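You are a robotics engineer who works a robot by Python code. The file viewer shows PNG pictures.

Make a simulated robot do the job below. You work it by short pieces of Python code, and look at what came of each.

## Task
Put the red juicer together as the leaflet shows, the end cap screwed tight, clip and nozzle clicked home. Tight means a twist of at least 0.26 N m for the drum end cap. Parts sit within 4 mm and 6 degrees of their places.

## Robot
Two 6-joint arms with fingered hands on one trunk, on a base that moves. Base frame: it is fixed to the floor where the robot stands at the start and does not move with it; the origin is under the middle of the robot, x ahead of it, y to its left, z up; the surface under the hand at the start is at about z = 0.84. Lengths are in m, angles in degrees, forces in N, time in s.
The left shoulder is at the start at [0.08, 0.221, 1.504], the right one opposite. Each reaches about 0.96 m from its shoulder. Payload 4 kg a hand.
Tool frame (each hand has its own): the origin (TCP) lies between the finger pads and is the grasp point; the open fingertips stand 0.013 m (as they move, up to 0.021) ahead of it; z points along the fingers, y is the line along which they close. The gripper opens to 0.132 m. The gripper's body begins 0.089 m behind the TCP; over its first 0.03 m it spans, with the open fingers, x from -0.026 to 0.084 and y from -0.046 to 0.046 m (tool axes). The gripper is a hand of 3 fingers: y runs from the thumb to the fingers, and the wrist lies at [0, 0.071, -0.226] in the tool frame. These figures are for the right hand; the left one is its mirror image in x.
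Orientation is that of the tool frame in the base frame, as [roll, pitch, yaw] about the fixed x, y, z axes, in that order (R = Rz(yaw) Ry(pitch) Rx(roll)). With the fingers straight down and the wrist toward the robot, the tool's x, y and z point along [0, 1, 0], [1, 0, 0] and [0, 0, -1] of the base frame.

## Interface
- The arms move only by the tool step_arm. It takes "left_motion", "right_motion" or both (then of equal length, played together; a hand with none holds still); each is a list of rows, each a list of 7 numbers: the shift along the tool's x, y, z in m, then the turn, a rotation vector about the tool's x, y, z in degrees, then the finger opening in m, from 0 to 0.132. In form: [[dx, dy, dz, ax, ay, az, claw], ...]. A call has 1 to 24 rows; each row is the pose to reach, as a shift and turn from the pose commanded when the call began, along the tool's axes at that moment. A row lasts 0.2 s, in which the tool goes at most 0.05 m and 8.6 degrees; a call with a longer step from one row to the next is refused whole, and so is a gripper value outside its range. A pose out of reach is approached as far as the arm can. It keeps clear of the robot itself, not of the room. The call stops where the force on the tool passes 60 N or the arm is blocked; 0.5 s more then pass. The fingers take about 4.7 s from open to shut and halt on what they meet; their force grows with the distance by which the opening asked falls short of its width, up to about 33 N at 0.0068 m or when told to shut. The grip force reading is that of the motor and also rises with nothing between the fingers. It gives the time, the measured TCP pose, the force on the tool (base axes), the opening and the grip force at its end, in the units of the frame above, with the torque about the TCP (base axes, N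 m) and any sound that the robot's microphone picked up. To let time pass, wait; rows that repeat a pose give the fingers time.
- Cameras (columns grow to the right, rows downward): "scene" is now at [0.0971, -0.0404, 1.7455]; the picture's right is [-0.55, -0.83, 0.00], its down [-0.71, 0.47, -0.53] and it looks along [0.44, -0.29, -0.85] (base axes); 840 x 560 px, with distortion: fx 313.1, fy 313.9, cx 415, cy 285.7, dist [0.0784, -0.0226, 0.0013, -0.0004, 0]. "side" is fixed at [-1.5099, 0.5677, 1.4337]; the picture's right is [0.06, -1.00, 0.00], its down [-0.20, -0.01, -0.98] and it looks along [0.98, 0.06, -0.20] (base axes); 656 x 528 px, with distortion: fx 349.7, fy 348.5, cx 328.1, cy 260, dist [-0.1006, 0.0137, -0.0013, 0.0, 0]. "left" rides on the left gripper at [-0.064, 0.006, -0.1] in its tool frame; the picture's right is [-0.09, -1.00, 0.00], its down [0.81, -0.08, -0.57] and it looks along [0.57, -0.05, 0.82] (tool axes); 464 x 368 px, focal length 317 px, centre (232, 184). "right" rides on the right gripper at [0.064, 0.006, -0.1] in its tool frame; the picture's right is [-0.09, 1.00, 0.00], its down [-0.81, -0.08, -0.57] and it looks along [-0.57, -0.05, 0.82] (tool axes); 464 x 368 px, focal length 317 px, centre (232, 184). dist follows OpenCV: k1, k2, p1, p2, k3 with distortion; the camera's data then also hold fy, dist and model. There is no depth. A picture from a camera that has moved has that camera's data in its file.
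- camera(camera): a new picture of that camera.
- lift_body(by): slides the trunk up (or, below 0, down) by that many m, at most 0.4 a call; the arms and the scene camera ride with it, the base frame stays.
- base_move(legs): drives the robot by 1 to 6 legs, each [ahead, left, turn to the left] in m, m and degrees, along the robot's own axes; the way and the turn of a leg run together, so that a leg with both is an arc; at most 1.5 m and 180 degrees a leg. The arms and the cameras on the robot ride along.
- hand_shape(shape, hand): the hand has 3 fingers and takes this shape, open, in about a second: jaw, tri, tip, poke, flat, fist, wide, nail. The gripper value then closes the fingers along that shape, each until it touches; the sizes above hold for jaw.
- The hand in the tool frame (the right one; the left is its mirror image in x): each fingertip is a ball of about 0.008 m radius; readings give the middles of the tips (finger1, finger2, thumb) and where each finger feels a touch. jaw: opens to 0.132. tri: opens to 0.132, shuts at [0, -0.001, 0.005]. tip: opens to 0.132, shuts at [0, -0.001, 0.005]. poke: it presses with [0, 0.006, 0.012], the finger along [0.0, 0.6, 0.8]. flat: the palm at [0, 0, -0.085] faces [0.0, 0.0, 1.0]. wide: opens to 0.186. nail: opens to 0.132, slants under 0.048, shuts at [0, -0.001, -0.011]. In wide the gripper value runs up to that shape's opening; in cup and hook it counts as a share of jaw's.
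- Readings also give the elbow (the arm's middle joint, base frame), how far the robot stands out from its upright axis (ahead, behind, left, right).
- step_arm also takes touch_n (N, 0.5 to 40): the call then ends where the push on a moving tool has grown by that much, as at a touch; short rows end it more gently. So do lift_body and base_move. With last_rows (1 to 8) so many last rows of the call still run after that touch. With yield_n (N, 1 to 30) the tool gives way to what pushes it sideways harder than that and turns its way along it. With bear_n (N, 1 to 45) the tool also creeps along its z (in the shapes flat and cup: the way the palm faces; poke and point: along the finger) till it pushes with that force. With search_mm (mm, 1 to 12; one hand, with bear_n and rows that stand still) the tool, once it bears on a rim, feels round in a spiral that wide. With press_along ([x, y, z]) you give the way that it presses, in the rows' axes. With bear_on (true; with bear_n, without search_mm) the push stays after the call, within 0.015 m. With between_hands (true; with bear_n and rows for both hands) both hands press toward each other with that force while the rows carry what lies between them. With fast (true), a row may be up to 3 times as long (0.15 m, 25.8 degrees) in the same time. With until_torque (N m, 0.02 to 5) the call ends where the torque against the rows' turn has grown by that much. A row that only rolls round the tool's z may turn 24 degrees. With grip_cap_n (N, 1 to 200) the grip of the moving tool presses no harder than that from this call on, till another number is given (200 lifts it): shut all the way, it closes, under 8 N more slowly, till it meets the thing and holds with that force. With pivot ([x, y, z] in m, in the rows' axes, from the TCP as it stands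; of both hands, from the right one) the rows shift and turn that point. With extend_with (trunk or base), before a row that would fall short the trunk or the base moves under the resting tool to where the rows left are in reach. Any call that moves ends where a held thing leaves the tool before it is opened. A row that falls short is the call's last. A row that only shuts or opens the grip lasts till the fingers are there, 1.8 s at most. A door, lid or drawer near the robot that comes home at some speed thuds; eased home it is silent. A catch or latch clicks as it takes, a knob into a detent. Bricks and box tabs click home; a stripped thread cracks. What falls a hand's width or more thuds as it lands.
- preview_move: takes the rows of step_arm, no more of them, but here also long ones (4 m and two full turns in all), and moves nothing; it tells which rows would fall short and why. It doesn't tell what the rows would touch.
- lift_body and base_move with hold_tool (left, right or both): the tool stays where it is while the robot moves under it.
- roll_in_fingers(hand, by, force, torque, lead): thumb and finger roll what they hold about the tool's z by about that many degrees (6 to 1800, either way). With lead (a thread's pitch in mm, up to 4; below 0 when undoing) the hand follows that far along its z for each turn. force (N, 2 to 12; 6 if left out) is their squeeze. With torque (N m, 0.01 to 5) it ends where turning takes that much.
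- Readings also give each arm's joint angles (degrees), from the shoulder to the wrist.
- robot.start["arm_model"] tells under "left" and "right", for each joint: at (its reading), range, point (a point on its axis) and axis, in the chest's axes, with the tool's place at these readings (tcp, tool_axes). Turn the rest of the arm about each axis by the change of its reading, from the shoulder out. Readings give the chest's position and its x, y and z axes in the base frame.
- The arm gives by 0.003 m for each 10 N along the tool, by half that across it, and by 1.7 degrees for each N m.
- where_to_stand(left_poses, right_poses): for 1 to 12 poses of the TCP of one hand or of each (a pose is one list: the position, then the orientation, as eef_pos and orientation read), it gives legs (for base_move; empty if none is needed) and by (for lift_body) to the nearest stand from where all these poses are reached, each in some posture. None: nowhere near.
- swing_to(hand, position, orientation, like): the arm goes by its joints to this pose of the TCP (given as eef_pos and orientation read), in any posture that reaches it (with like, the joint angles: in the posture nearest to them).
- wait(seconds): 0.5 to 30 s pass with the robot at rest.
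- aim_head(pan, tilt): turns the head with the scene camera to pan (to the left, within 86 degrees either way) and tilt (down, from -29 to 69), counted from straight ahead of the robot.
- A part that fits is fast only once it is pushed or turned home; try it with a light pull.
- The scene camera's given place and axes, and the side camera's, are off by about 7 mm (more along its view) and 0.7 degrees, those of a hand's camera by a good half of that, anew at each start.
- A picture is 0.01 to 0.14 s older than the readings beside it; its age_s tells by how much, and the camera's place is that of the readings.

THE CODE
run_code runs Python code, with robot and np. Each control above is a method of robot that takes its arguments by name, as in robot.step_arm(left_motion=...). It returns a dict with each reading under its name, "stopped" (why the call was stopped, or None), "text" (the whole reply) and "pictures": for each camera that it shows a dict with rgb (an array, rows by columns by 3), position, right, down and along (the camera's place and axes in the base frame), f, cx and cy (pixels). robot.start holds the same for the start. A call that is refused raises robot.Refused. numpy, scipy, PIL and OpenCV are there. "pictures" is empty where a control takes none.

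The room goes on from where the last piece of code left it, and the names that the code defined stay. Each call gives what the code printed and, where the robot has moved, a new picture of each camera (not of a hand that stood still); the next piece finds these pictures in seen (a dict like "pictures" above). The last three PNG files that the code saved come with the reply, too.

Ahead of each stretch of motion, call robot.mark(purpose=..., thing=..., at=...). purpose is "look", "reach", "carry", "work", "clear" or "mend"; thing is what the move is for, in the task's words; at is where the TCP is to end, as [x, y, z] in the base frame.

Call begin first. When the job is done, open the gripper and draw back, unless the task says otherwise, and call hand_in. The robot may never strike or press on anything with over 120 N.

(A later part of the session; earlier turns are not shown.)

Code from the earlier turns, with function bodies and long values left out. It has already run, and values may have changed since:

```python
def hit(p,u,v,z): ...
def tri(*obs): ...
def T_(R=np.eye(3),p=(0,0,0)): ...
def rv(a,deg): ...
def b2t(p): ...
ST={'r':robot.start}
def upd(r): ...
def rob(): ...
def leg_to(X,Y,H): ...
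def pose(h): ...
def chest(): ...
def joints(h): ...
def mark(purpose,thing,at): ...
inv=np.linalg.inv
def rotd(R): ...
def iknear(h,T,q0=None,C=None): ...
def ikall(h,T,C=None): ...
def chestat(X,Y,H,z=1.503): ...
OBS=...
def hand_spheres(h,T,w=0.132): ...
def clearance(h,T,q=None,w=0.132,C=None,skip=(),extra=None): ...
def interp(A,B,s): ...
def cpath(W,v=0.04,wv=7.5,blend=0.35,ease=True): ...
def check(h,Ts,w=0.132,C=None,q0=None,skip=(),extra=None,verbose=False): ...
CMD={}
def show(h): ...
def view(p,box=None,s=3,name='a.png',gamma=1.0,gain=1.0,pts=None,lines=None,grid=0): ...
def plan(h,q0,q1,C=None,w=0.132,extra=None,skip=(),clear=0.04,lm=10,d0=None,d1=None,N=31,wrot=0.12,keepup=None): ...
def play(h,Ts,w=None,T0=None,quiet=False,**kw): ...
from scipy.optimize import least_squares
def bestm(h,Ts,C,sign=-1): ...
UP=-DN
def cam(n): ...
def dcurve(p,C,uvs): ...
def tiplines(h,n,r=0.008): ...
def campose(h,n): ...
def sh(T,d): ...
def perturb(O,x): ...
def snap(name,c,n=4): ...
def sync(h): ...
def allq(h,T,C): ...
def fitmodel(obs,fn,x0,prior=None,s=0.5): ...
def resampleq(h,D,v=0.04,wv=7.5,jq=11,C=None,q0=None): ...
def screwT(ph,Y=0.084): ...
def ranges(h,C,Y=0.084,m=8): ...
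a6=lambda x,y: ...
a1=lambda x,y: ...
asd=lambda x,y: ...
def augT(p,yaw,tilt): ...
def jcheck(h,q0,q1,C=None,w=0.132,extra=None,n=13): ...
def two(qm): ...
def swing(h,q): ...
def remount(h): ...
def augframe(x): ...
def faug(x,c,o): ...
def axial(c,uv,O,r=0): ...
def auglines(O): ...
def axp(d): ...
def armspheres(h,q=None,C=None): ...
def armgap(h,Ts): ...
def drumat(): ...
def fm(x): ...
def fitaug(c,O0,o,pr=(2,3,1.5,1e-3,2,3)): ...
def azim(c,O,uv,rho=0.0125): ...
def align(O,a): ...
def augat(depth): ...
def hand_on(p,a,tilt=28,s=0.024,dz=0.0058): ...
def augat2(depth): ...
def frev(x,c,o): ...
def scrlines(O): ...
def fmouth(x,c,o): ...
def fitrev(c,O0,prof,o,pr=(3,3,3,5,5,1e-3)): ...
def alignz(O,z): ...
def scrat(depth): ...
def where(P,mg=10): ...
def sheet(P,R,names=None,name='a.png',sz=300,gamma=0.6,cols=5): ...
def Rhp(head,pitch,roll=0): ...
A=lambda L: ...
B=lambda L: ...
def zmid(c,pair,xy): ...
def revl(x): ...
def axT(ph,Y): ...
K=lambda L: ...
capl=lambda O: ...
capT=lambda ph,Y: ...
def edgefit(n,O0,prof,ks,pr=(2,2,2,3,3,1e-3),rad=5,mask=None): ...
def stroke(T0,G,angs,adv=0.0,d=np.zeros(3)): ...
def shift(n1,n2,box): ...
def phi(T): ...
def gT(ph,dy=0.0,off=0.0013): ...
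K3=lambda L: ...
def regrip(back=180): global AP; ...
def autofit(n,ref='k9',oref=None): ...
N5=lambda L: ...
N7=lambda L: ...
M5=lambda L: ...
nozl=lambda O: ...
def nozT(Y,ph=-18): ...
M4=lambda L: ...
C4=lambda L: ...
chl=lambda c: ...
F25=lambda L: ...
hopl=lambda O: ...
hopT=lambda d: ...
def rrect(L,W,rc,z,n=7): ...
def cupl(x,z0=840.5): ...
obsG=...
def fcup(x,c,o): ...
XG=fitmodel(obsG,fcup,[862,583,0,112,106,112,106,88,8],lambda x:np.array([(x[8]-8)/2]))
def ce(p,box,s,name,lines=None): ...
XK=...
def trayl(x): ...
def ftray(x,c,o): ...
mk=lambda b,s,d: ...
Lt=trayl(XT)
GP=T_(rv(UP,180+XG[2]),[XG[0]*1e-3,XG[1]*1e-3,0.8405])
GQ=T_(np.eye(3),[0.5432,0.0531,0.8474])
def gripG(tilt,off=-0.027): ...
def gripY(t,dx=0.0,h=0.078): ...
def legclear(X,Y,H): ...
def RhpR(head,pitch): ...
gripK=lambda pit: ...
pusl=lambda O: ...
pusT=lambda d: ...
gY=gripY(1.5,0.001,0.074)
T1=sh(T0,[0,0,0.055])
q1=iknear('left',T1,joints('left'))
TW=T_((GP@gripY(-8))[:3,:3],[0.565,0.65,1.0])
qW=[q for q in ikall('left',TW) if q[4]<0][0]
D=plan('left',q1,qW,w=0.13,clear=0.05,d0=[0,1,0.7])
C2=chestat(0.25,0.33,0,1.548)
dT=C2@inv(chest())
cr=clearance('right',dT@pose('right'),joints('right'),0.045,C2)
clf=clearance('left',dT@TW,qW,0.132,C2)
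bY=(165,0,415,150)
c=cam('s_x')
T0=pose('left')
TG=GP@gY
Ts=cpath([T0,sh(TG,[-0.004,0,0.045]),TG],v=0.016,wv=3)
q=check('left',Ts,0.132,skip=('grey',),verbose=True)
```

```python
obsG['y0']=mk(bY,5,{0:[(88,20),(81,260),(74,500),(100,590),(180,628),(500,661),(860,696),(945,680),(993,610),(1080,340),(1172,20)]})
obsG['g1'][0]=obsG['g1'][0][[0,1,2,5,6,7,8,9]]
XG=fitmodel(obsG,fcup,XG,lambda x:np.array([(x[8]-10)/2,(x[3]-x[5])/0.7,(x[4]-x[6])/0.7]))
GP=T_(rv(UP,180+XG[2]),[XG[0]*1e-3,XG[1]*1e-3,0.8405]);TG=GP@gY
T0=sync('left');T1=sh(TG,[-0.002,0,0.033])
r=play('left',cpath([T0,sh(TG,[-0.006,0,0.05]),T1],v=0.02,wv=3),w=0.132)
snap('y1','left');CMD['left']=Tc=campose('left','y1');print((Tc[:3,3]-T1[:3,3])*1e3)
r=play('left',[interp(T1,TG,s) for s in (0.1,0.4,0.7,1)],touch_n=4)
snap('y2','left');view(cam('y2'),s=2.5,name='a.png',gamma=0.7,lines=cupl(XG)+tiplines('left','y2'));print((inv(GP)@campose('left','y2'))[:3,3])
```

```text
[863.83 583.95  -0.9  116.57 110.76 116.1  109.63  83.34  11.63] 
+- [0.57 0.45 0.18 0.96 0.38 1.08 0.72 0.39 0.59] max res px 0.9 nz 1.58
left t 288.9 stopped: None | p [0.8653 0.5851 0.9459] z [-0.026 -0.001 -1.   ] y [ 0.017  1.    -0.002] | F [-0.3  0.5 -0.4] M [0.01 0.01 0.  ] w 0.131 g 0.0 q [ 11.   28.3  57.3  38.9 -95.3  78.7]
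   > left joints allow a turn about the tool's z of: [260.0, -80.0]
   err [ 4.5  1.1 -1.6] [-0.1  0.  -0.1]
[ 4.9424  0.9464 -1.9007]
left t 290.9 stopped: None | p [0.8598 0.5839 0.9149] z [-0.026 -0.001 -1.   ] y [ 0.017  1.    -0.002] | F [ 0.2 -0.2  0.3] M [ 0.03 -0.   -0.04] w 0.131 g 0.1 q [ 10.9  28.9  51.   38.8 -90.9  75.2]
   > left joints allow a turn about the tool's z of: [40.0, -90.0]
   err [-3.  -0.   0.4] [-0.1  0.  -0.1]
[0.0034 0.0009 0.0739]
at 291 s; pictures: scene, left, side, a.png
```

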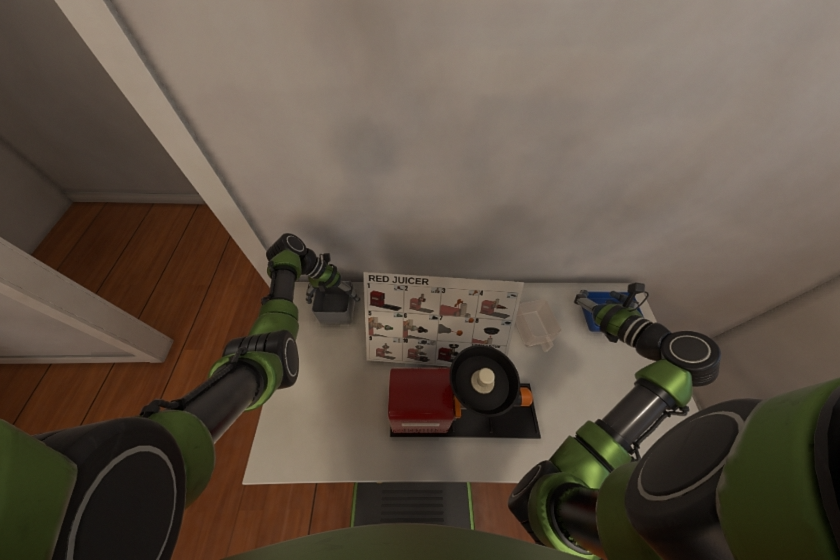

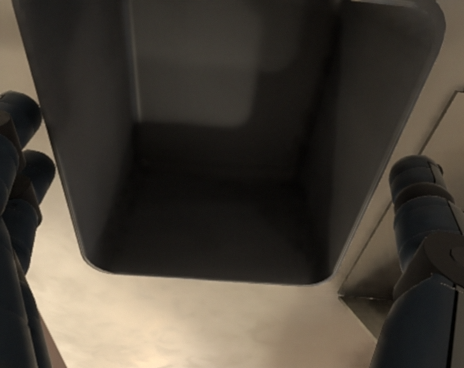

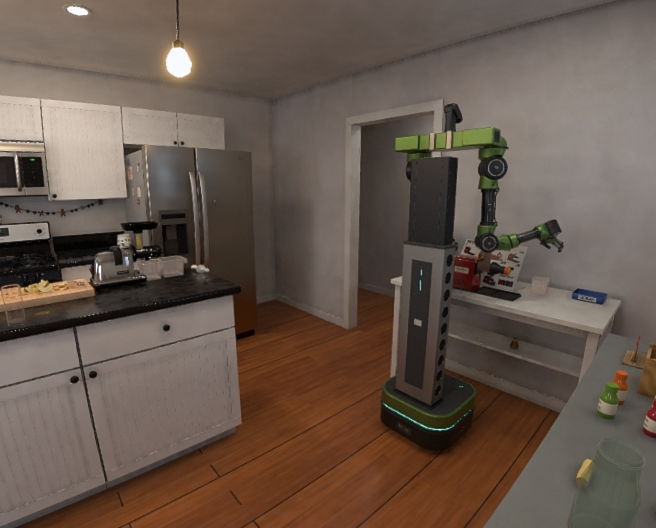

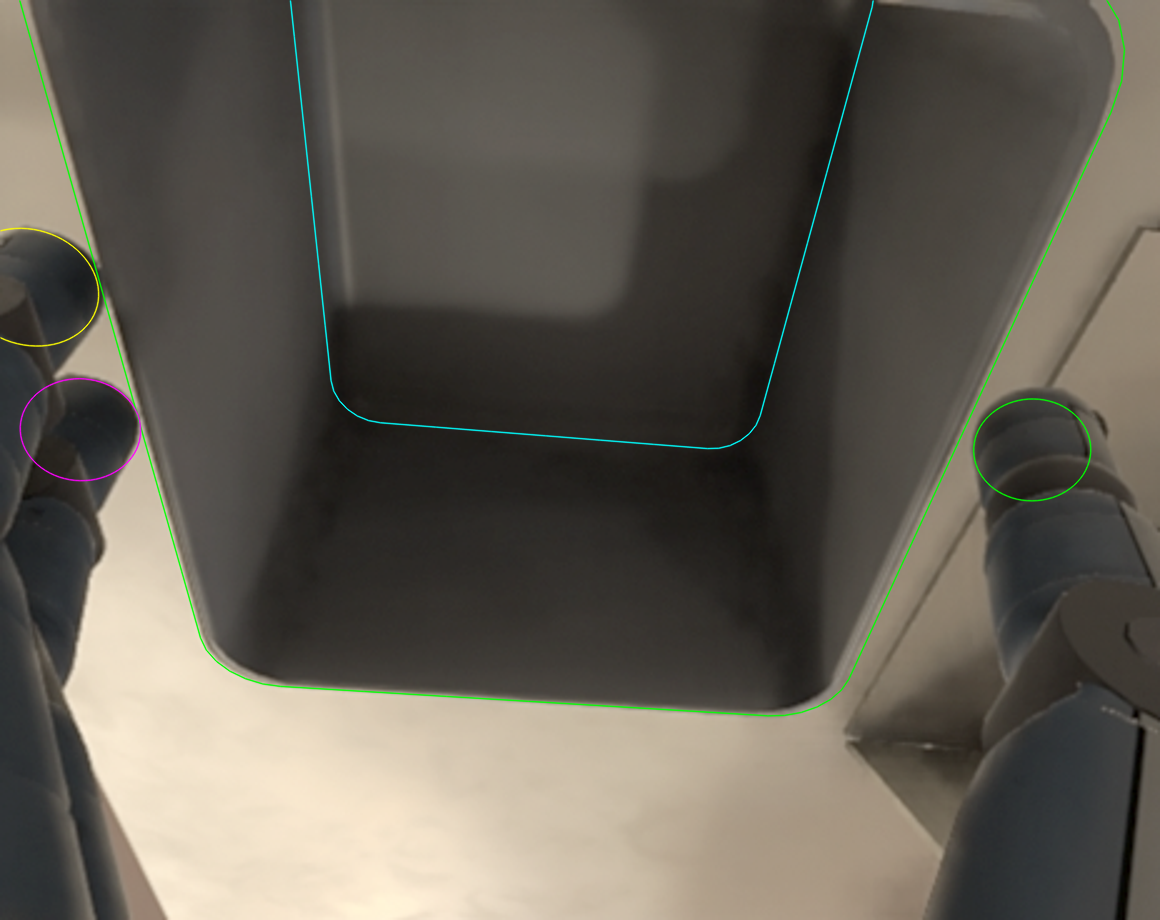

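```python
CMD['left']=T0=campose('left','y2');T1=sh(T0,[0.004,0.0008,0])
r=play('left',[T1,T1,T1],w=[0.12,0.1,0.1],grip_cap_n=16)
if r['left_grip_force']>8 and len(r.get('left_touch',[]))>=3:
    mark('carry','grey cup',[0.49,0.053,0.922])
    T2=sh(T1,[-0.06,0.004,0.032])
    r=play('left',cpath([T1,sh(T1,[-0.004,0,0.03]),T2],v=0.014))
snap('y3','left');view(cam('y3'),s=2,name='a.png',gamma=0.7)
res=[]
for X in (-0.15,-0.1,-0.05,0,0.05):
  for Y in (-0.1,-0.05,0,0.05,0.1):
    for H in (-15,0,15):
      for cz in (1.48,1.55):
        C=chestat(X,Y,H,cz);res.append((bestm('left',[sh(GQ,[-0.052,0,0])@gY,sh(GQ,[-0.07,0,0.015])@gY,GQ@gripY(25,-0.036,0.072)],C,-1),X,Y,H,cz))
res.sort(reverse=True)
for m in res[:16]: print(m,allq('left',sh(GQ,[-0.052,0,0])@gY,chestat(*m[1:]))[:1])
```

```text
left t 291.9 stopped: None | p [0.8657 0.5842 0.917 ] z [-0.026  0.    -1.   ] y [0.017 1.    0.   ] | F [0.8 0.2 0.1] M [ 0.08 -0.    0.  ] w 0.1106 g 15.8 q [ 10.9  29.9  49.4  38.7 -90.4  74.9]
   > left_mean force: [-0.31, -0.14, 0.12]
   > left_touch: [[-0.0124, 0.0563, 0.0055], [0.0119, 0.0569, 0.0058], [-0.0013, -0.0553, -0.0035]]
   > right_mean force: [-0.06, 0.05, -0.26]
   > left joints allow a turn about the tool's z of: [40.0, -90.0]
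   err [1.3 0.3 2.6] [ 0.09  0.05 -0.01]
left t 293.8 stopped: None | p [0.8061 0.5881 0.9488] z [-0.026 -0.001 -1.   ] y [ 0.016  1.    -0.002] | F [-0.1 -0.4 -0.9] M [-0.01  0.02 -0.01] w 0.1099 g 16.1 q [  12.7   17.5   74.    39.3 -101.    81.2]
   > left_touch: [[-0.0106, 0.057, 0.0059], [0.0117, 0.0572, 0.0061], [-0.0003, -0.0546, -0.0018]]
   > left joints allow a turn about the tool's z of: [30.0, -90.0]
   err [1.6 0.1 2.4] [-0.01  0.05  0.09]
(19.1, -0.15, -0.1, -15, 1.55) [[3, 22, 62, -39, -92, -76]]
(18.4, -0.05, -0.1, 15, 1.55) [[-31, 27, 54, -39, -92, -71]]
(18.0, -0.1, -0.1, 0, 1.55) [[-15, 25, 58, -39, -93, -73]]
(16.7, -0.05, -0.05, 15, 1.55) [[-36, 31, 48, -38, -93, -66]]
(16.5, -0.15, -0.05, -15, 1.55) [[-3, 25, 57, -39, -94, -71]]
(16.0, -0.1, -0.05, 0, 1.55) [[-20, 28, 53, -38, -95, -68]]
(15.7, -0.1, -0.1, -15, 1.55) [[1, 14, 74, -39, -96, -77]]
(14.9, -0.1, 0, 0, 1.55) [[-25, 33, 45, -37, -95, -62]]
(14.8, -0.15, 0, -15, 1.55) [[-8, 29, 51, -37, -96, -65]]
(14.2, 0, -0.1, 15, 1.55) [[-33, 18, 68, -39, -97, -73]]
(14.2, -0.05, -0.1, 0, 1.55) [[-17, 16, 72, -39, -97, -74]]
(14.2, -0.15, 0.05, -15, 1.55) [[-12, 34, 42, -36, -95, -59]]
(13.9, -0.1, -0.1, 15, 1.48) [[-30, 35, 53, -39, -97, -76]]
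(13.3, -0.15, -0.1, 0, 1.48) [[-14, 32, 58, -40, -98, -78]]
(13.2, -0.05, -0.1, -15, 1.55) [[0, 6, 85, -39, -99, -77]]
(12.5, -0.1, -0.05, 15, 1.48) [[-34, 39, 47, -38, -98, -71]]
at 294 s; pictures: scene, left, side, a.png
```

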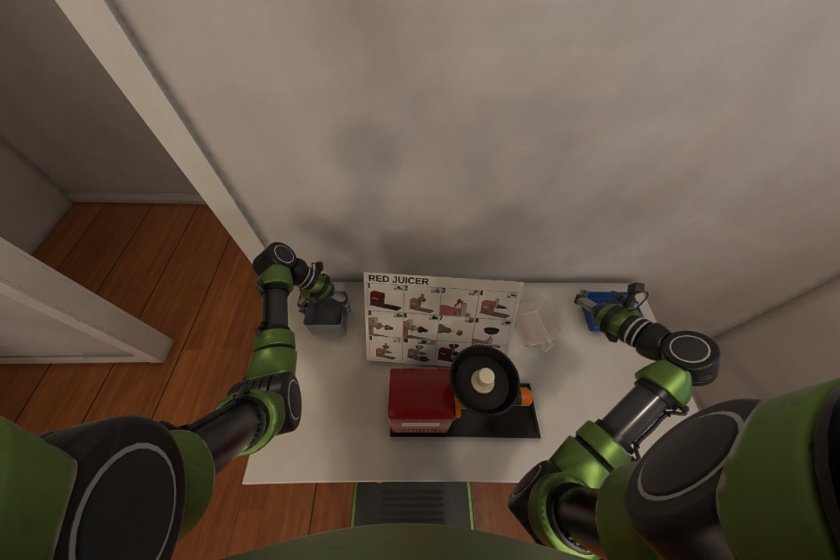

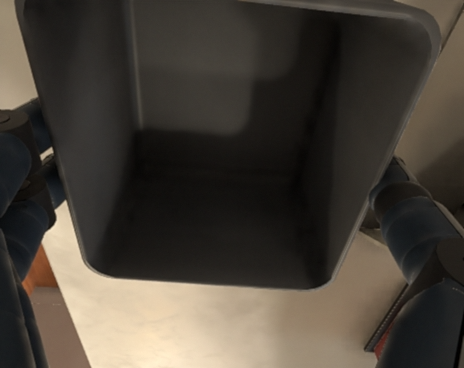

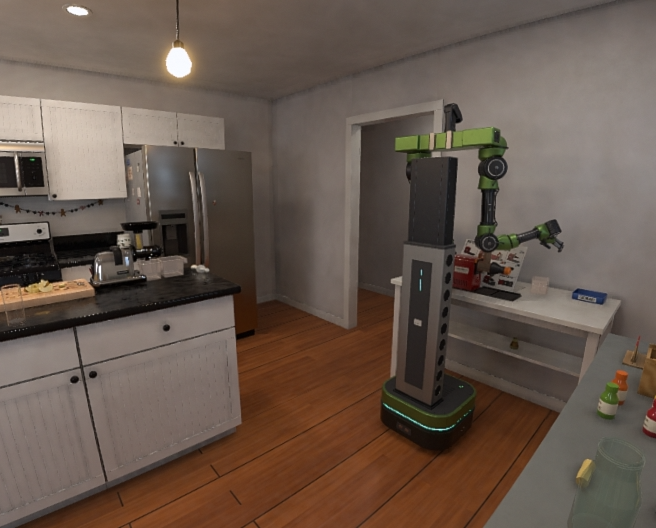

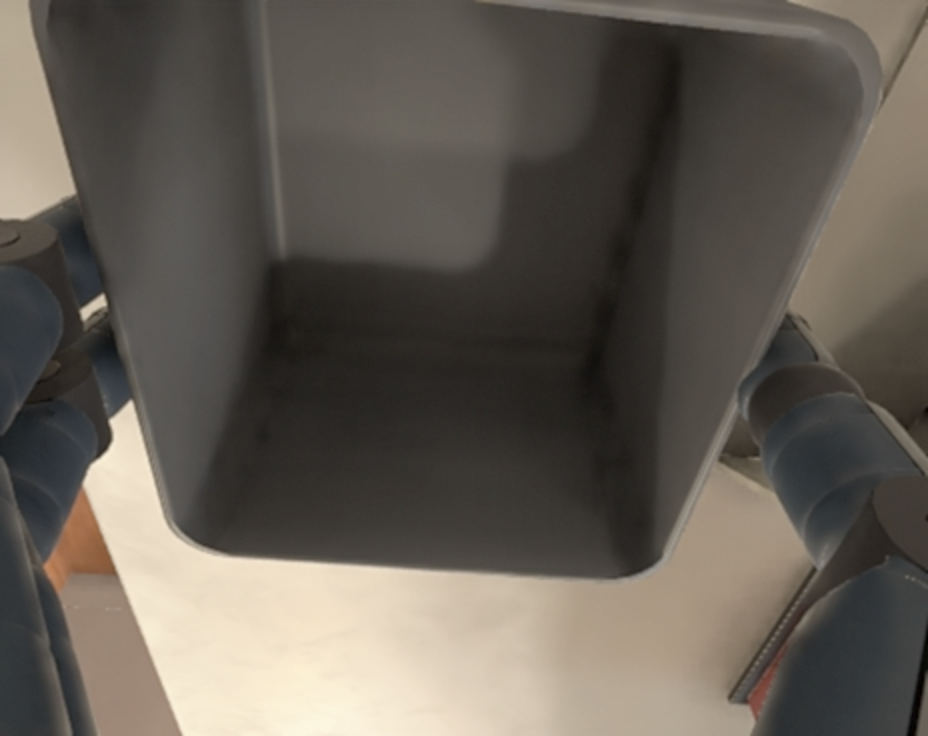

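```python
OBS.pop('grey');cupx=[[sx*0.035,sy*0.032,z,0.036] for sx in (-1,1) for sy in (-1,1) for z in (0.015,0.048)]+[[-0.075,0,0.03,0.025]]
TW=T_((GQ@gripY(8))[:3,:3],[0.68,0.61,0.955]);print(allq('left',TW,chest()));qW=[q for q in ikall('left',TW) if q[4]<0][0]
D=plan('left',joints('left'),qW,w=0.11,extra=cupx,clear=0.035,keepup=([0,0,1],0.3),lm=9)
Ts=resampleq('left',D,v=0.03,wv=7.5);q=check('left',Ts,0.11,extra=cupx,verbose=True);print([round(np.degrees(np.arccos(-T[2,2]))) for T in Ts])
for X,Y in ((0.1,0.33),(-0.07,0.33),(-0.07,0.2),(-0.07,0.05),(-0.07,-0.1)):
    C2=chestat(X,Y,0,1.55);dT=C2@inv(chest());print(X,Y,clearance('right',dT@pose('right'),joints('right'),0.045,C2),clearance('left',dT@TW,qW,0.11,C2,skip=('table',),extra=cupx))
```

```text
[[-2, -10, 107, -40, -90, -88], [-2, -10, 107, 140, 90, 92]]
0 [0.8027 0.5882 0.9534] [  12.   16.   76.   38. -102.   79.] (0.0283, 'table', 24)
1 [0.801  0.5896 0.9603] [  11.   14.   81.   35. -103.   74.] (0.0317, 'table', 24)
2 [0.7985 0.5908 0.9661] [  10.   12.   85.   32. -105.   68.] (0.0344, 'table', 24)
3 [0.7954 0.592  0.9699] [  10.   10.   88.   29. -105.   62.] (0.0357, 'table', 24)
4 [0.7918 0.5933 0.9717] [   9.    8.   91.   26. -106.   56.] (0.0356, 'table', 24)
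5 [0.7879 0.5948 0.9722] [   8.    6.   94.   22. -106.   50.] (0.0349, 'table', 24)
6 [0.7839 0.5965 0.972 ] [   8.    4.   96.   19. -106.   43.] (0.0339, 'table', 24)
7 [0.7797 0.5982 0.9715] [   7.    3.   98.   15. -106.   36.] (0.0334, 'table', 24)
8 [0.7753 0.5999 0.9711] [   7.    1.   99.   12. -106.   29.] (0.0335, 'table', 24)
9 [0.7708 0.6016 0.9709] [   7.   -0.  100.    8. -106.   22.] (0.0343, 'table', 24)
10 [0.7662 0.6033 0.9711] [   6.   -1.  101.    5. -106.   14.] (0.0357, 'table', 24)
11 [0.7613 0.6049 0.9716] [   6.   -2.  102.    1. -106.    7.] (0.0374, 'leaf2', 27)
12 [0.7563 0.6065 0.972 ] [   6.   -3.  103.   -2. -106.   -0.] (0.0348, 'leaf2', 27)
13 [0.7511 0.6078 0.9724] [   6.   -4.  104.   -6. -106.   -8.] (0.035, 'leaf2', 27)
14 [0.7458 0.6088 0.9727] [   6.   -4.  105.   -9. -106.  -15.] (0.0351, 'table', 20)
15 [0.7403 0.6095 0.9728] [   6.   -5.  105.  -12. -106.  -22.] (0.0339, 'leaf1', 27)
16 [0.7347 0.61   0.973 ] [   6.   -5.  106.  -16. -106.  -30.] (0.0338, 'table', 20)
17 [0.729  0.6103 0.9732] [   5.   -5.  106.  -19. -106.  -37.] (0.0338, 'table', 20)
18 [0.7233 0.6105 0.9736] [   5.   -5.  106.  -23. -105.  -43.] (0.0344, 'table', 20)
19 [0.7175 0.6105 0.9739] [   4.   -5.  107.  -26. -105.  -50.] (0.0354, 'table', 20)
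20 [0.7118 0.6104 0.974 ] [   3.   -6.  107.  -29. -104.  -57.] (0.0364, 'table', 20)
21 [0.7061 0.6103 0.9732] [   2.   -6.  107.  -32. -103.  -63.] (0.037, 'table', 20)
22 [0.7004 0.6101 0.9712] [   1.   -6.  107.  -34. -101.  -69.] (0.0365, 'table', 20)
23 [0.6948 0.6099 0.9678] [  0.  -7. 107. -36. -98. -75.] (0.0347, 'table', 20)
24 [0.6893 0.61   0.9632] [ -1.  -8. 107. -38. -95. -80.] (0.0318, 'table', 20)
25 [0.6837 0.6103 0.9579] [ -2.  -9. 107. -40. -92. -85.] (0.0285, 'table', 20)
26 [0.6809 0.6107 0.9553] [ -2. -10. 107. -41. -90. -88.] (0.0267, 'table', 22)
rows 27 margin (9.0, 14) clear (0.0267, 'table', 22, 26) max joint step 7.4 end [ -2. -10. 107. -41. -90. -88.]
[1, 6, 10, 15, 19, 22, 26, 28, 31, 32, 34, 34, 34, 34, 33, 32, 30, 28, 26, 23, 21, 18, 15, 13, 11, 9, 8]
0.1 0.33 (0.1586, 'screen', 5) (0.0901, 'leaf1', 26)
-0.07 0.33 (0.18, 'hopper', 5) (0.1741, 'motor', 26)
-0.07 0.2 (0.2516, 'table2', 4) (0.0674, 'motor', 26)
-0.07 0.05 (0.1531, 'table2', 4) (0.0455, 'motor', 24)
-0.07 -0.1 (0.1394, 'table2', 4) (0.046, 'motor', 24)
at 294 s; pictures: none, as the robot has not moved
```

```python
r=play('left',Ts)
if not r['bad'] and len(r.get('left_touch',[]))>=3:
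    l1=leg_to(-0.07,0.23,0);r=upd(robot.base_move(legs=[l1,[0,-0.33,0]]));CMD.clear();show('left');print(rob(),chest()[:3,3])
snap('y4','left');snap('s_y','scene');view(cam('y4'),s=2.5,name='a.png',gamma=0.7)
```

```text
left t 300.2 stopped: None | p [0.6801 0.6099 0.9575] z [ 0.139  0.008 -0.99 ] y [ 0.006 -1.    -0.007] | F [-0.2 -0.5 -0.6] M [-0.02  0.01  0.01] w 0.1099 g 16.2 q [ -2.2  -9.7 107.2 -40.6 -91.2 -87.8]
   > left_touch: [[-0.0112, 0.0577, 0.0054], [0.0124, 0.0568, 0.0063], [-0.0005, -0.0551, -0.0024]]
   > left joints allow a turn about the tool's z of: [70.0, -40.0]
   err [-0.8 -0.8  2.2] [0.19 0.21 0.35]
left t 304.1 stopped: None | p [0.3623 0.1714 0.9572] z [ 0.139  0.009 -0.99 ] y [ 0.003 -1.    -0.009] | F [-0.2  0.2 -0.6] M [-0.03  0.01  0.02] w 0.1099 g 16.2 q [ -1.9  -9.8 107.1 -40.5 -90.9 -87.8]
   > left_touch: [[-0.0122, 0.0568, 0.0063], [0.0118, 0.0571, 0.0061], [0.0005, -0.0555, -0.0023]]
[-0.0722 -0.1075 -0.4   ] [-0.0655 -0.1121  1.5497]
at 304 s; pictures: scene, right, left, side, a.png
```

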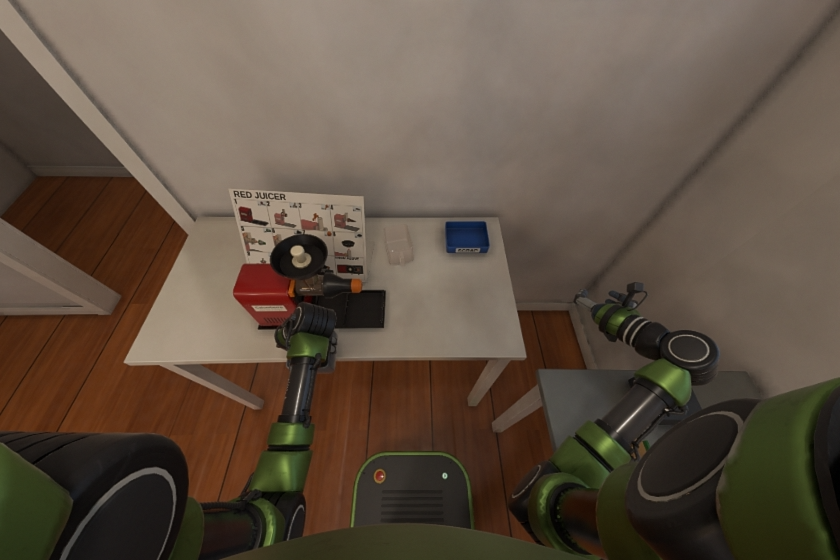

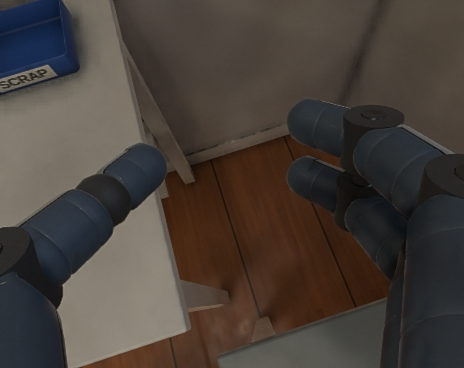

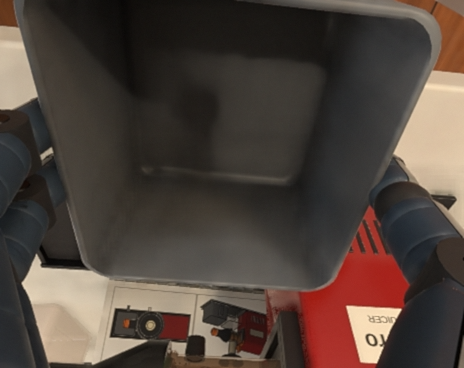

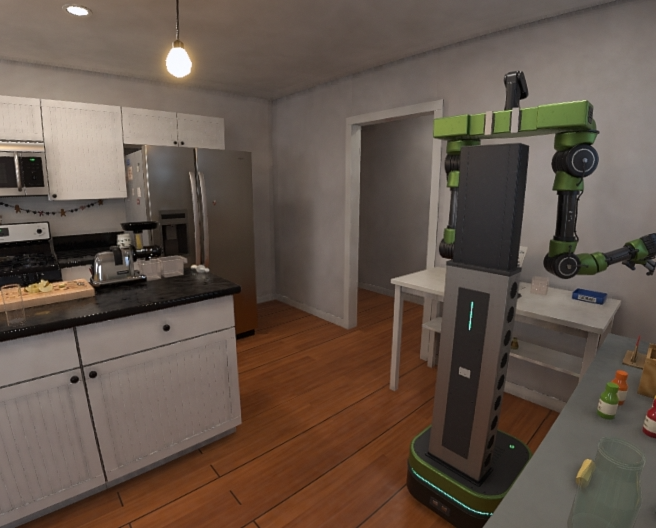

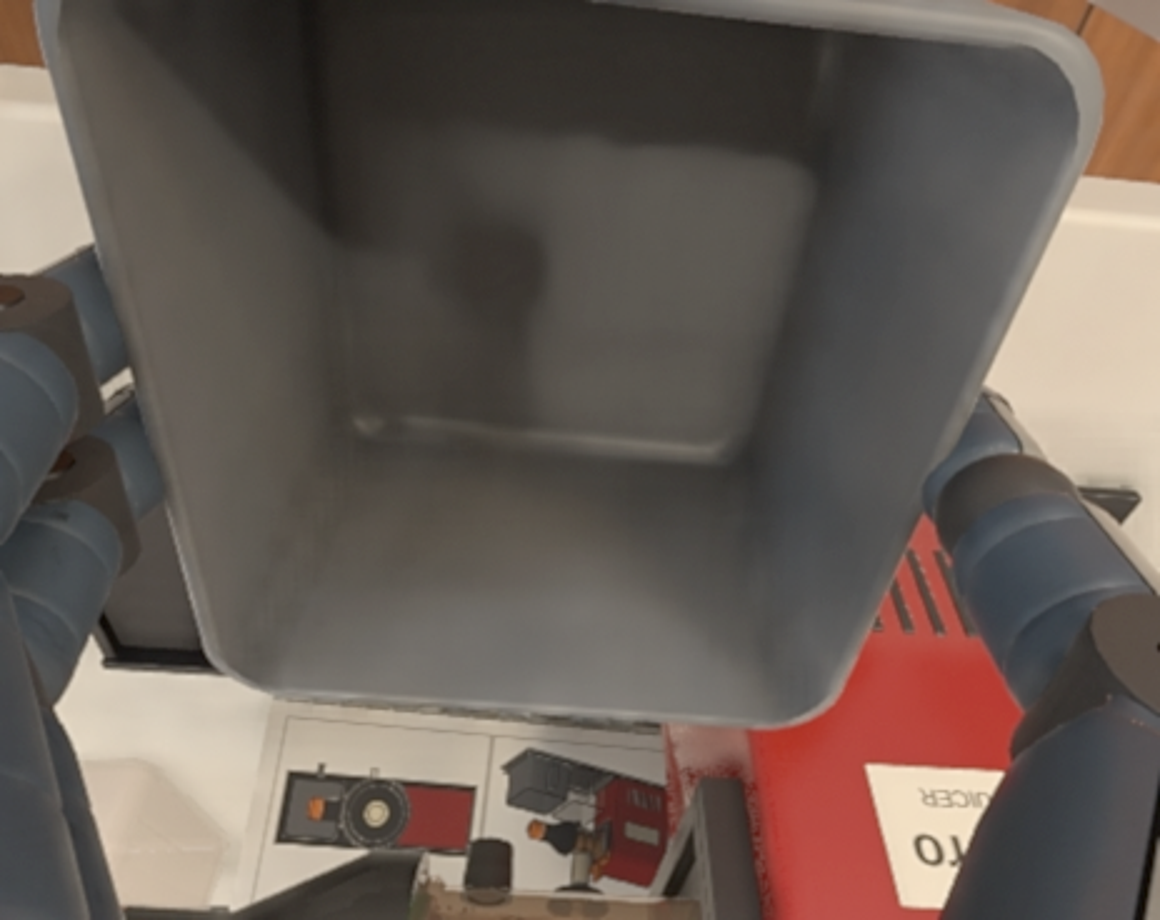

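```python
def fitcup(n,O0,x,o,pr=(4,4,4,4,4,4)):
    c=cam(n);Ls=[rrect(x[3],x[4],x[8],x[7])*1e-3,rrect(x[5],x[6],x[8],0)*1e-3]
    def f(d):
        O=perturb(O0,d);return np.r_[d/np.array(pr),np.concatenate([dcurve(c,Ls[k]@O[:3,:3].T+O[:3,3],v) for k,v in o.items()])/.5]
    s=least_squares(f,np.zeros(6),loss='soft_l1',f_scale=2);print(s.x.round(2),(s.fun[6:]*.5).round(1));return perturb(O0,s.x)
def cupO(O,x): return [(rrect(x[3],x[4],x[8],x[7])*1e-3)@O[:3,:3].T+O[:3,3],(rrect(x[5],x[6],x[8],0)*1e-3)@O[:3,:3].T+O[:3,3]]
oY2={0:F25([(25,0),(60,130),(100,270),(165,505),(203,640),(228,672),(285,688),(520,703),(780,717),(825,707),(850,675),(950,455),(1040,262),(1100,130),(1114,60),(1095,10)])}
O2=fitcup('y2',GP,XG,oY2);print('on table',(inv(GP)@O2)[:3,3]*1e3,rotd((inv(GP)@O2)[:3,:3]))
oY4={0:F25([(36,15),(70,150),(105,278),(165,500),(200,632),(222,676),(280,697),(500,711),(770,728),(820,715),(850,672),(905,548),(990,375),(1080,180),(1102,100),(1075,35),(1020,13)])}
Tc=campose('left','y4');O=fitcup('y4',Tc@inv(gY),XG,oY4);GG=inv(Tc)@O;gi=inv(GG);print(gi[:3,3]*1e3,gi[:3,2],gi[:3,1])
view(cam('y4'),s=2,name='a.png',gamma=0.7,lines=cupO(O,XG)+[Lt[k] for k in ('3mt','3pt','bit','bot','et','pf')])
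def gapcap(h,T,w):
    c,r=hand_spheres(h,T,w);Ys=np.arange(0.04,0.225,0.002);Rs=np.interp(Ys,[0.04,0.048,0.098,0.133,0.146,0.15,0.225],[0.014,0.021,0.0215,0.039,0.039,0.032,0.032])
    rad=np.hypot(c[:,0]-0.543,c[:,2]-0.993);d=np.hypot(np.maximum(0,rad[:,None]-Rs),c[:,1:2]-Ys).min(1)-r;return round(d.min(),4),int(d.argmin())
greyT=lambda X,dz=0,Y=0.0531:T_(np.eye(3),[X,Y,0.8474+dz])@gi
for X in (0.484,0.488,0.492): print(X,gapcap('left',greyT(X,0.012),0.11),gapcap('left',greyT(X),0.125),greyT(X)[:3,3])
print(gapcap('left',GQ@gripY(22,-0.034,0.074),0.125))
```

```text
[ 1.54  0.3  -0.45  0.19 -0.14  0.04] [ 0.1  0.1 -0.2  0.1 -0.   0.5 -0.3 -0.2 -0.6  0.9  0.1 -0.2  0.3  0.1 -0.3  0.1]
on table [ 1.5381  0.3027 -0.4522] [ 0.1938 -0.1398  0.0407]
[ 2.05 -0.67 -0.47  0.03 -0.48 -0.19] [ 0.1  0.1 -0.2 -0.3 -0.2  0.5 -0.  -0.1 -0.   0.3 -0.3 -1.1  0.8  0.8 -0.5 -0.4  0.7]
[-0.431   0.7148 74.4777] [ 0.0178 -0.0005 -0.9998] [ 0.0033 -1.      0.0006]
0.484 (np.float64(0.0215), 8) (np.float64(0.0224), 8) [0.4836 0.0538 0.9219]
0.488 (np.float64(0.0179), 8) (np.float64(0.019), 8) [0.4876 0.0538 0.9219]
0.492 (np.float64(0.0143), 8) (np.float64(0.0155), 8) [0.4916 0.0538 0.9219]
(np.float64(0.0184), 5)
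at 304 s; pictures: a.png
```

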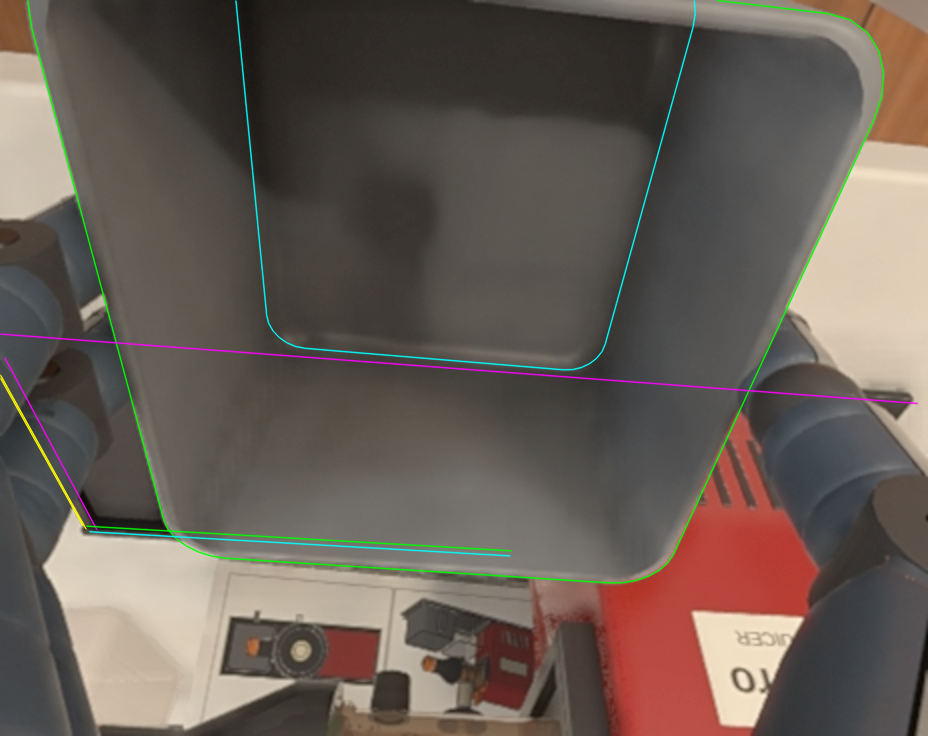

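```python
CMD['left']=Tc
Ts=cpath([Tc,greyT(0.385,0.022,0.055),greyT(0.475,0.012)],v=0.022,wv=4,blend=0.45)
q=check('left',Ts,0.11,skip=('table','plate'));print([gapcap('left',T,0.11)[0] for T in Ts])
if q is not None:
    r=play('left',Ts)
    snap('y5','left');snap('s_z','scene');Tc=campose('left','y5');O=Tc@GG;print(O[:3,3],rotd(O[:3,:3]),(pose('left')@GG)[:3,3])
    tl=[Lt[k] for k in ('3pt','2mt','2pt','1mt','bit','bot','pf')]
    view(cam('y5'),s=2.5,name='a.png',gamma=0.55,lines=tl)
    view(cam('s_z'),(290,270,410,370),s=8,name='b.png',gamma=0.6,lines=cupO(O,XG))
```

```text
rows 10 margin (11.6, 5) clear (0.0155, 'screen2', 13, 9) max joint step 5.0 end [-15.  15.  74. -39. -99. -77.]
[np.float64(0.1221), np.float64(0.1236), np.float64(0.1251), np.float64(0.1181), np.float64(0.1092), np.float64(0.0954), np.float64(0.0773), np.float64(0.0578), np.float64(0.039), np.float64(0.0295)]
left t 306.5 stopped: None | p [0.4746 0.0563 0.9339] z [ 0.014 -0.002 -1.   ] y [ 0.005 -1.     0.002] | F [-0.4  0.1 -1. ] M [ 0.02 -0.02  0.01] w 0.1099 g 16.0 q [-15.5  14.7  75.9 -39.  -99.9 -77.3]
   > left_touch: [[-0.0111, 0.0571, 0.0062], [0.0127, 0.0568, 0.0061], [0.0001, -0.0543, -0.0017]]
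   > left joints allow a turn about the tool's z of: [90.0, -30.0]
   err [0.1 2.5 0. ] [-0.07  0.22  0.11]
[0.4741 0.0559 0.859 ] [-0.0322  0.2348  0.113 ] [0.4748 0.0555 0.8594]
at 307 s; pictures: scene, left, side, a.png, b.png
```

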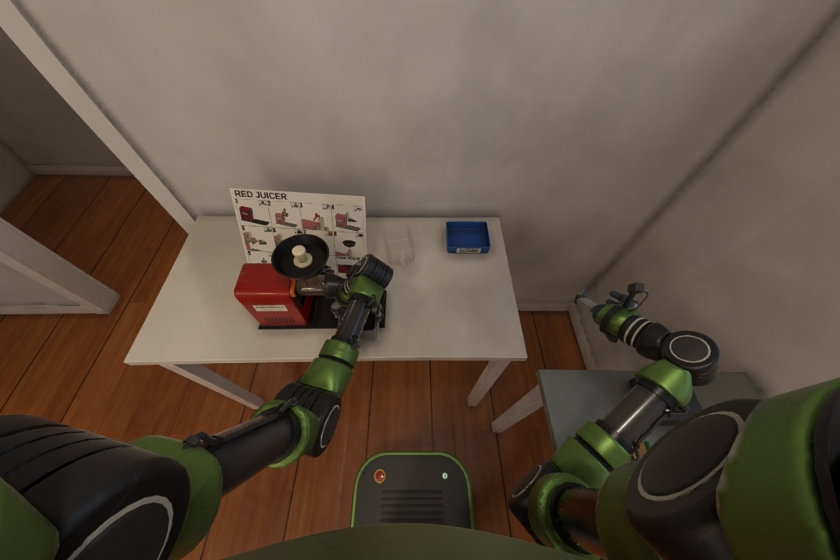

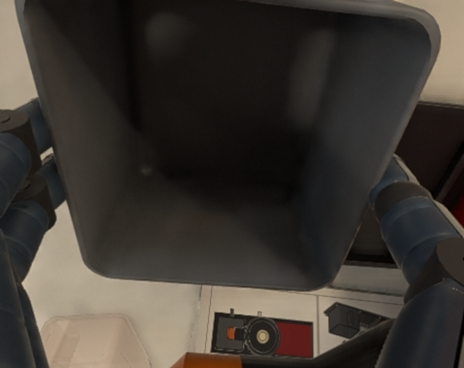

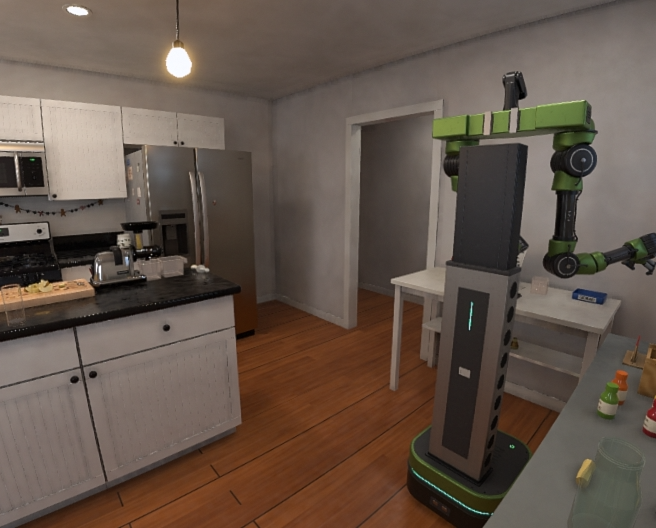

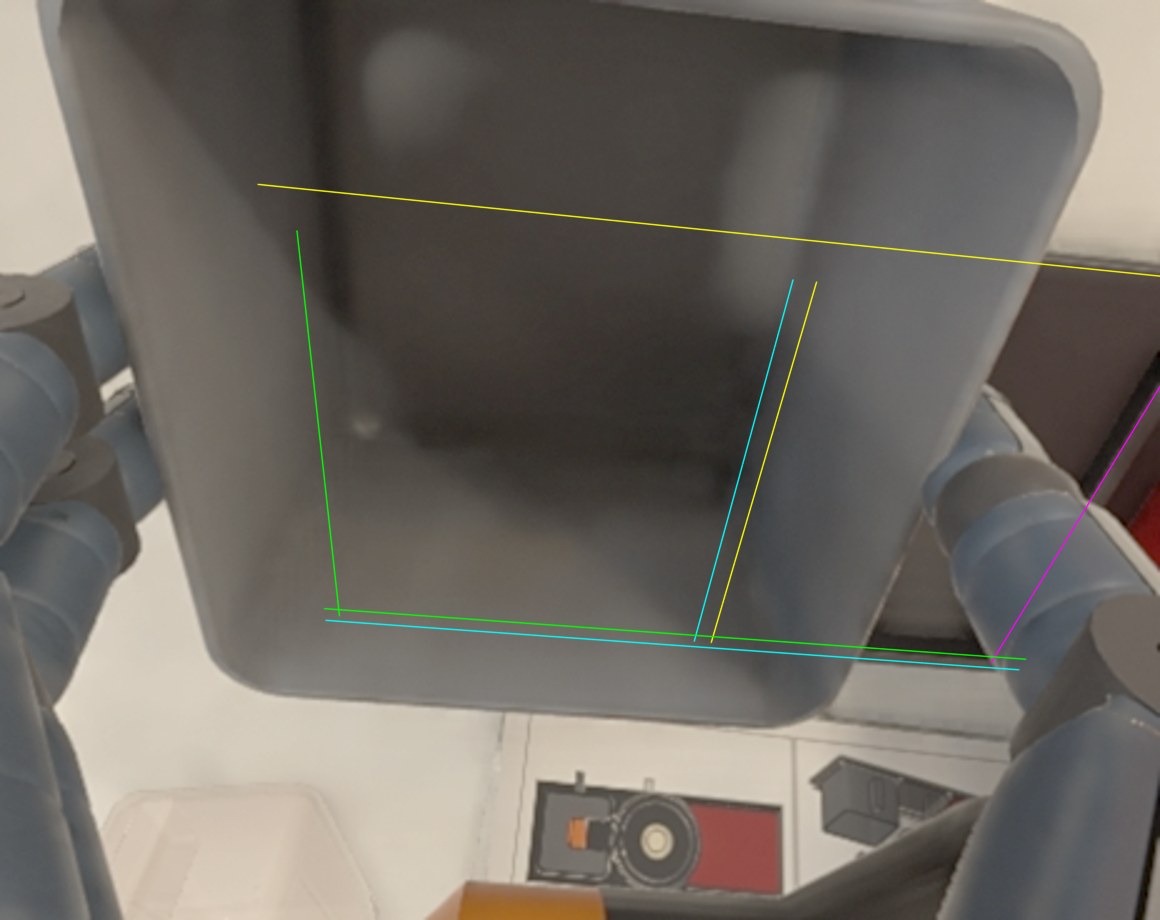

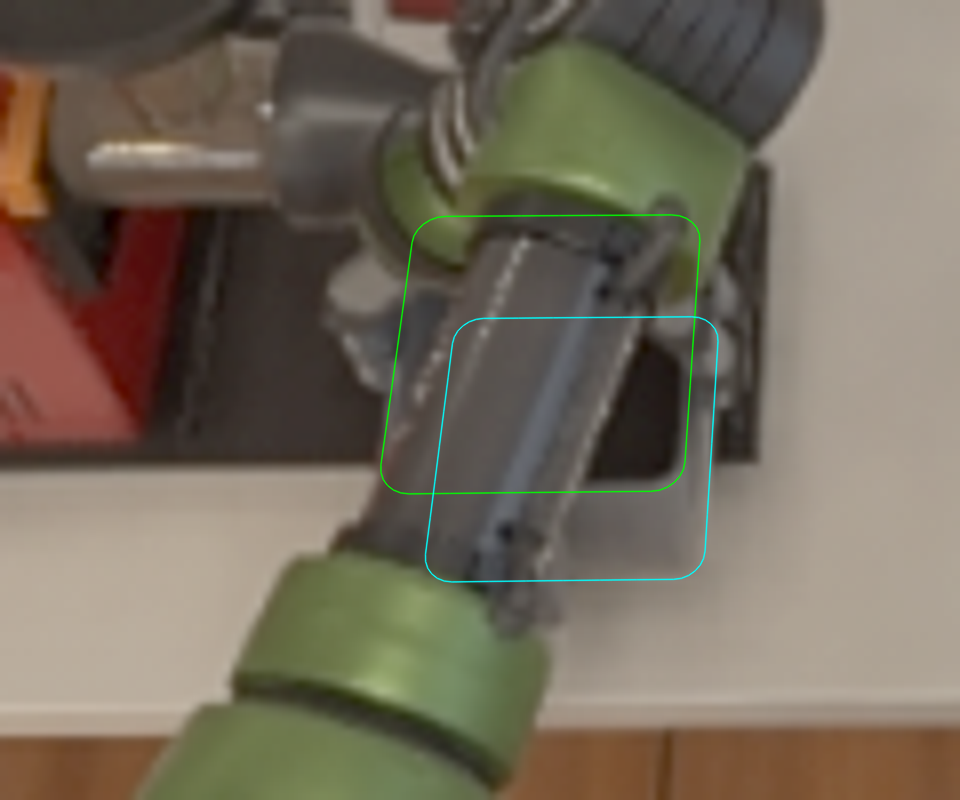

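```python
CMD['left']=Tc;Yc=0.0529
Ts=[greyT(0.482,0.011,0.0542),greyT(0.489,0.009,Yc),greyT(0.491,0.0065,Yc)]+[greyT(0.491,d,Yc) for d in (0.0045,0.0025,0.0008,-0.0008,-0.002)]
r=play('left',Ts,touch_n=3)
snap('y6','left');snap('s_z2','scene');Tc=campose('left','y6');O=Tc@GG;print(O[:3,3],rotd(O[:3,:3]),(pose('left')@GG)[:3,3])
view(cam('y6'),s=2,name='a.png',gamma=0.55,lines=tl+cupO(O,XG))
view(cam('s_z2'),(290,270,410,370),s=8,name='b.png',gamma=0.6,lines=cupO(O,XG)[1:])
```

```text
left t 308.9 stopped: stopped in row 8 (left hand): the force on the tool changed by as much as was asked; the commanded pose now lies on the row's line, as far along as the tool got | p [0.4927 0.0525 0.9239] z [ 0.023 -0.003 -1.   ] y [ 0.007 -1.     0.003] | F [ 0.1 -0.4  0.3] M [-0.06  0.01 -0.06] w 0.1098 g 16.2 q [-15.5  17.8  69.7 -38.7 -97.1 -75.1]
   > left_touch: [[-0.0128, 0.0569, 0.0058], [0.0121, 0.0576, 0.0051], [-0.001, -0.0551, -0.002]]
   > left joints allow a turn about the tool's z of: [90.0, -40.0]
   > stopped in row 8 (left hand): the force on the tool changed by as much as was asked; the commanded pose now lies on the row's line, as far along as the tool got
   err [ 2.1 -1.1  4. ] [-0.17 -0.28  0.21]
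[0.4937 0.0519 0.8489] [-0.1194 -0.32    0.1142] [0.4935 0.0516 0.8494]
at 309 s; pictures: scene, left, side, a.png, b.png
```

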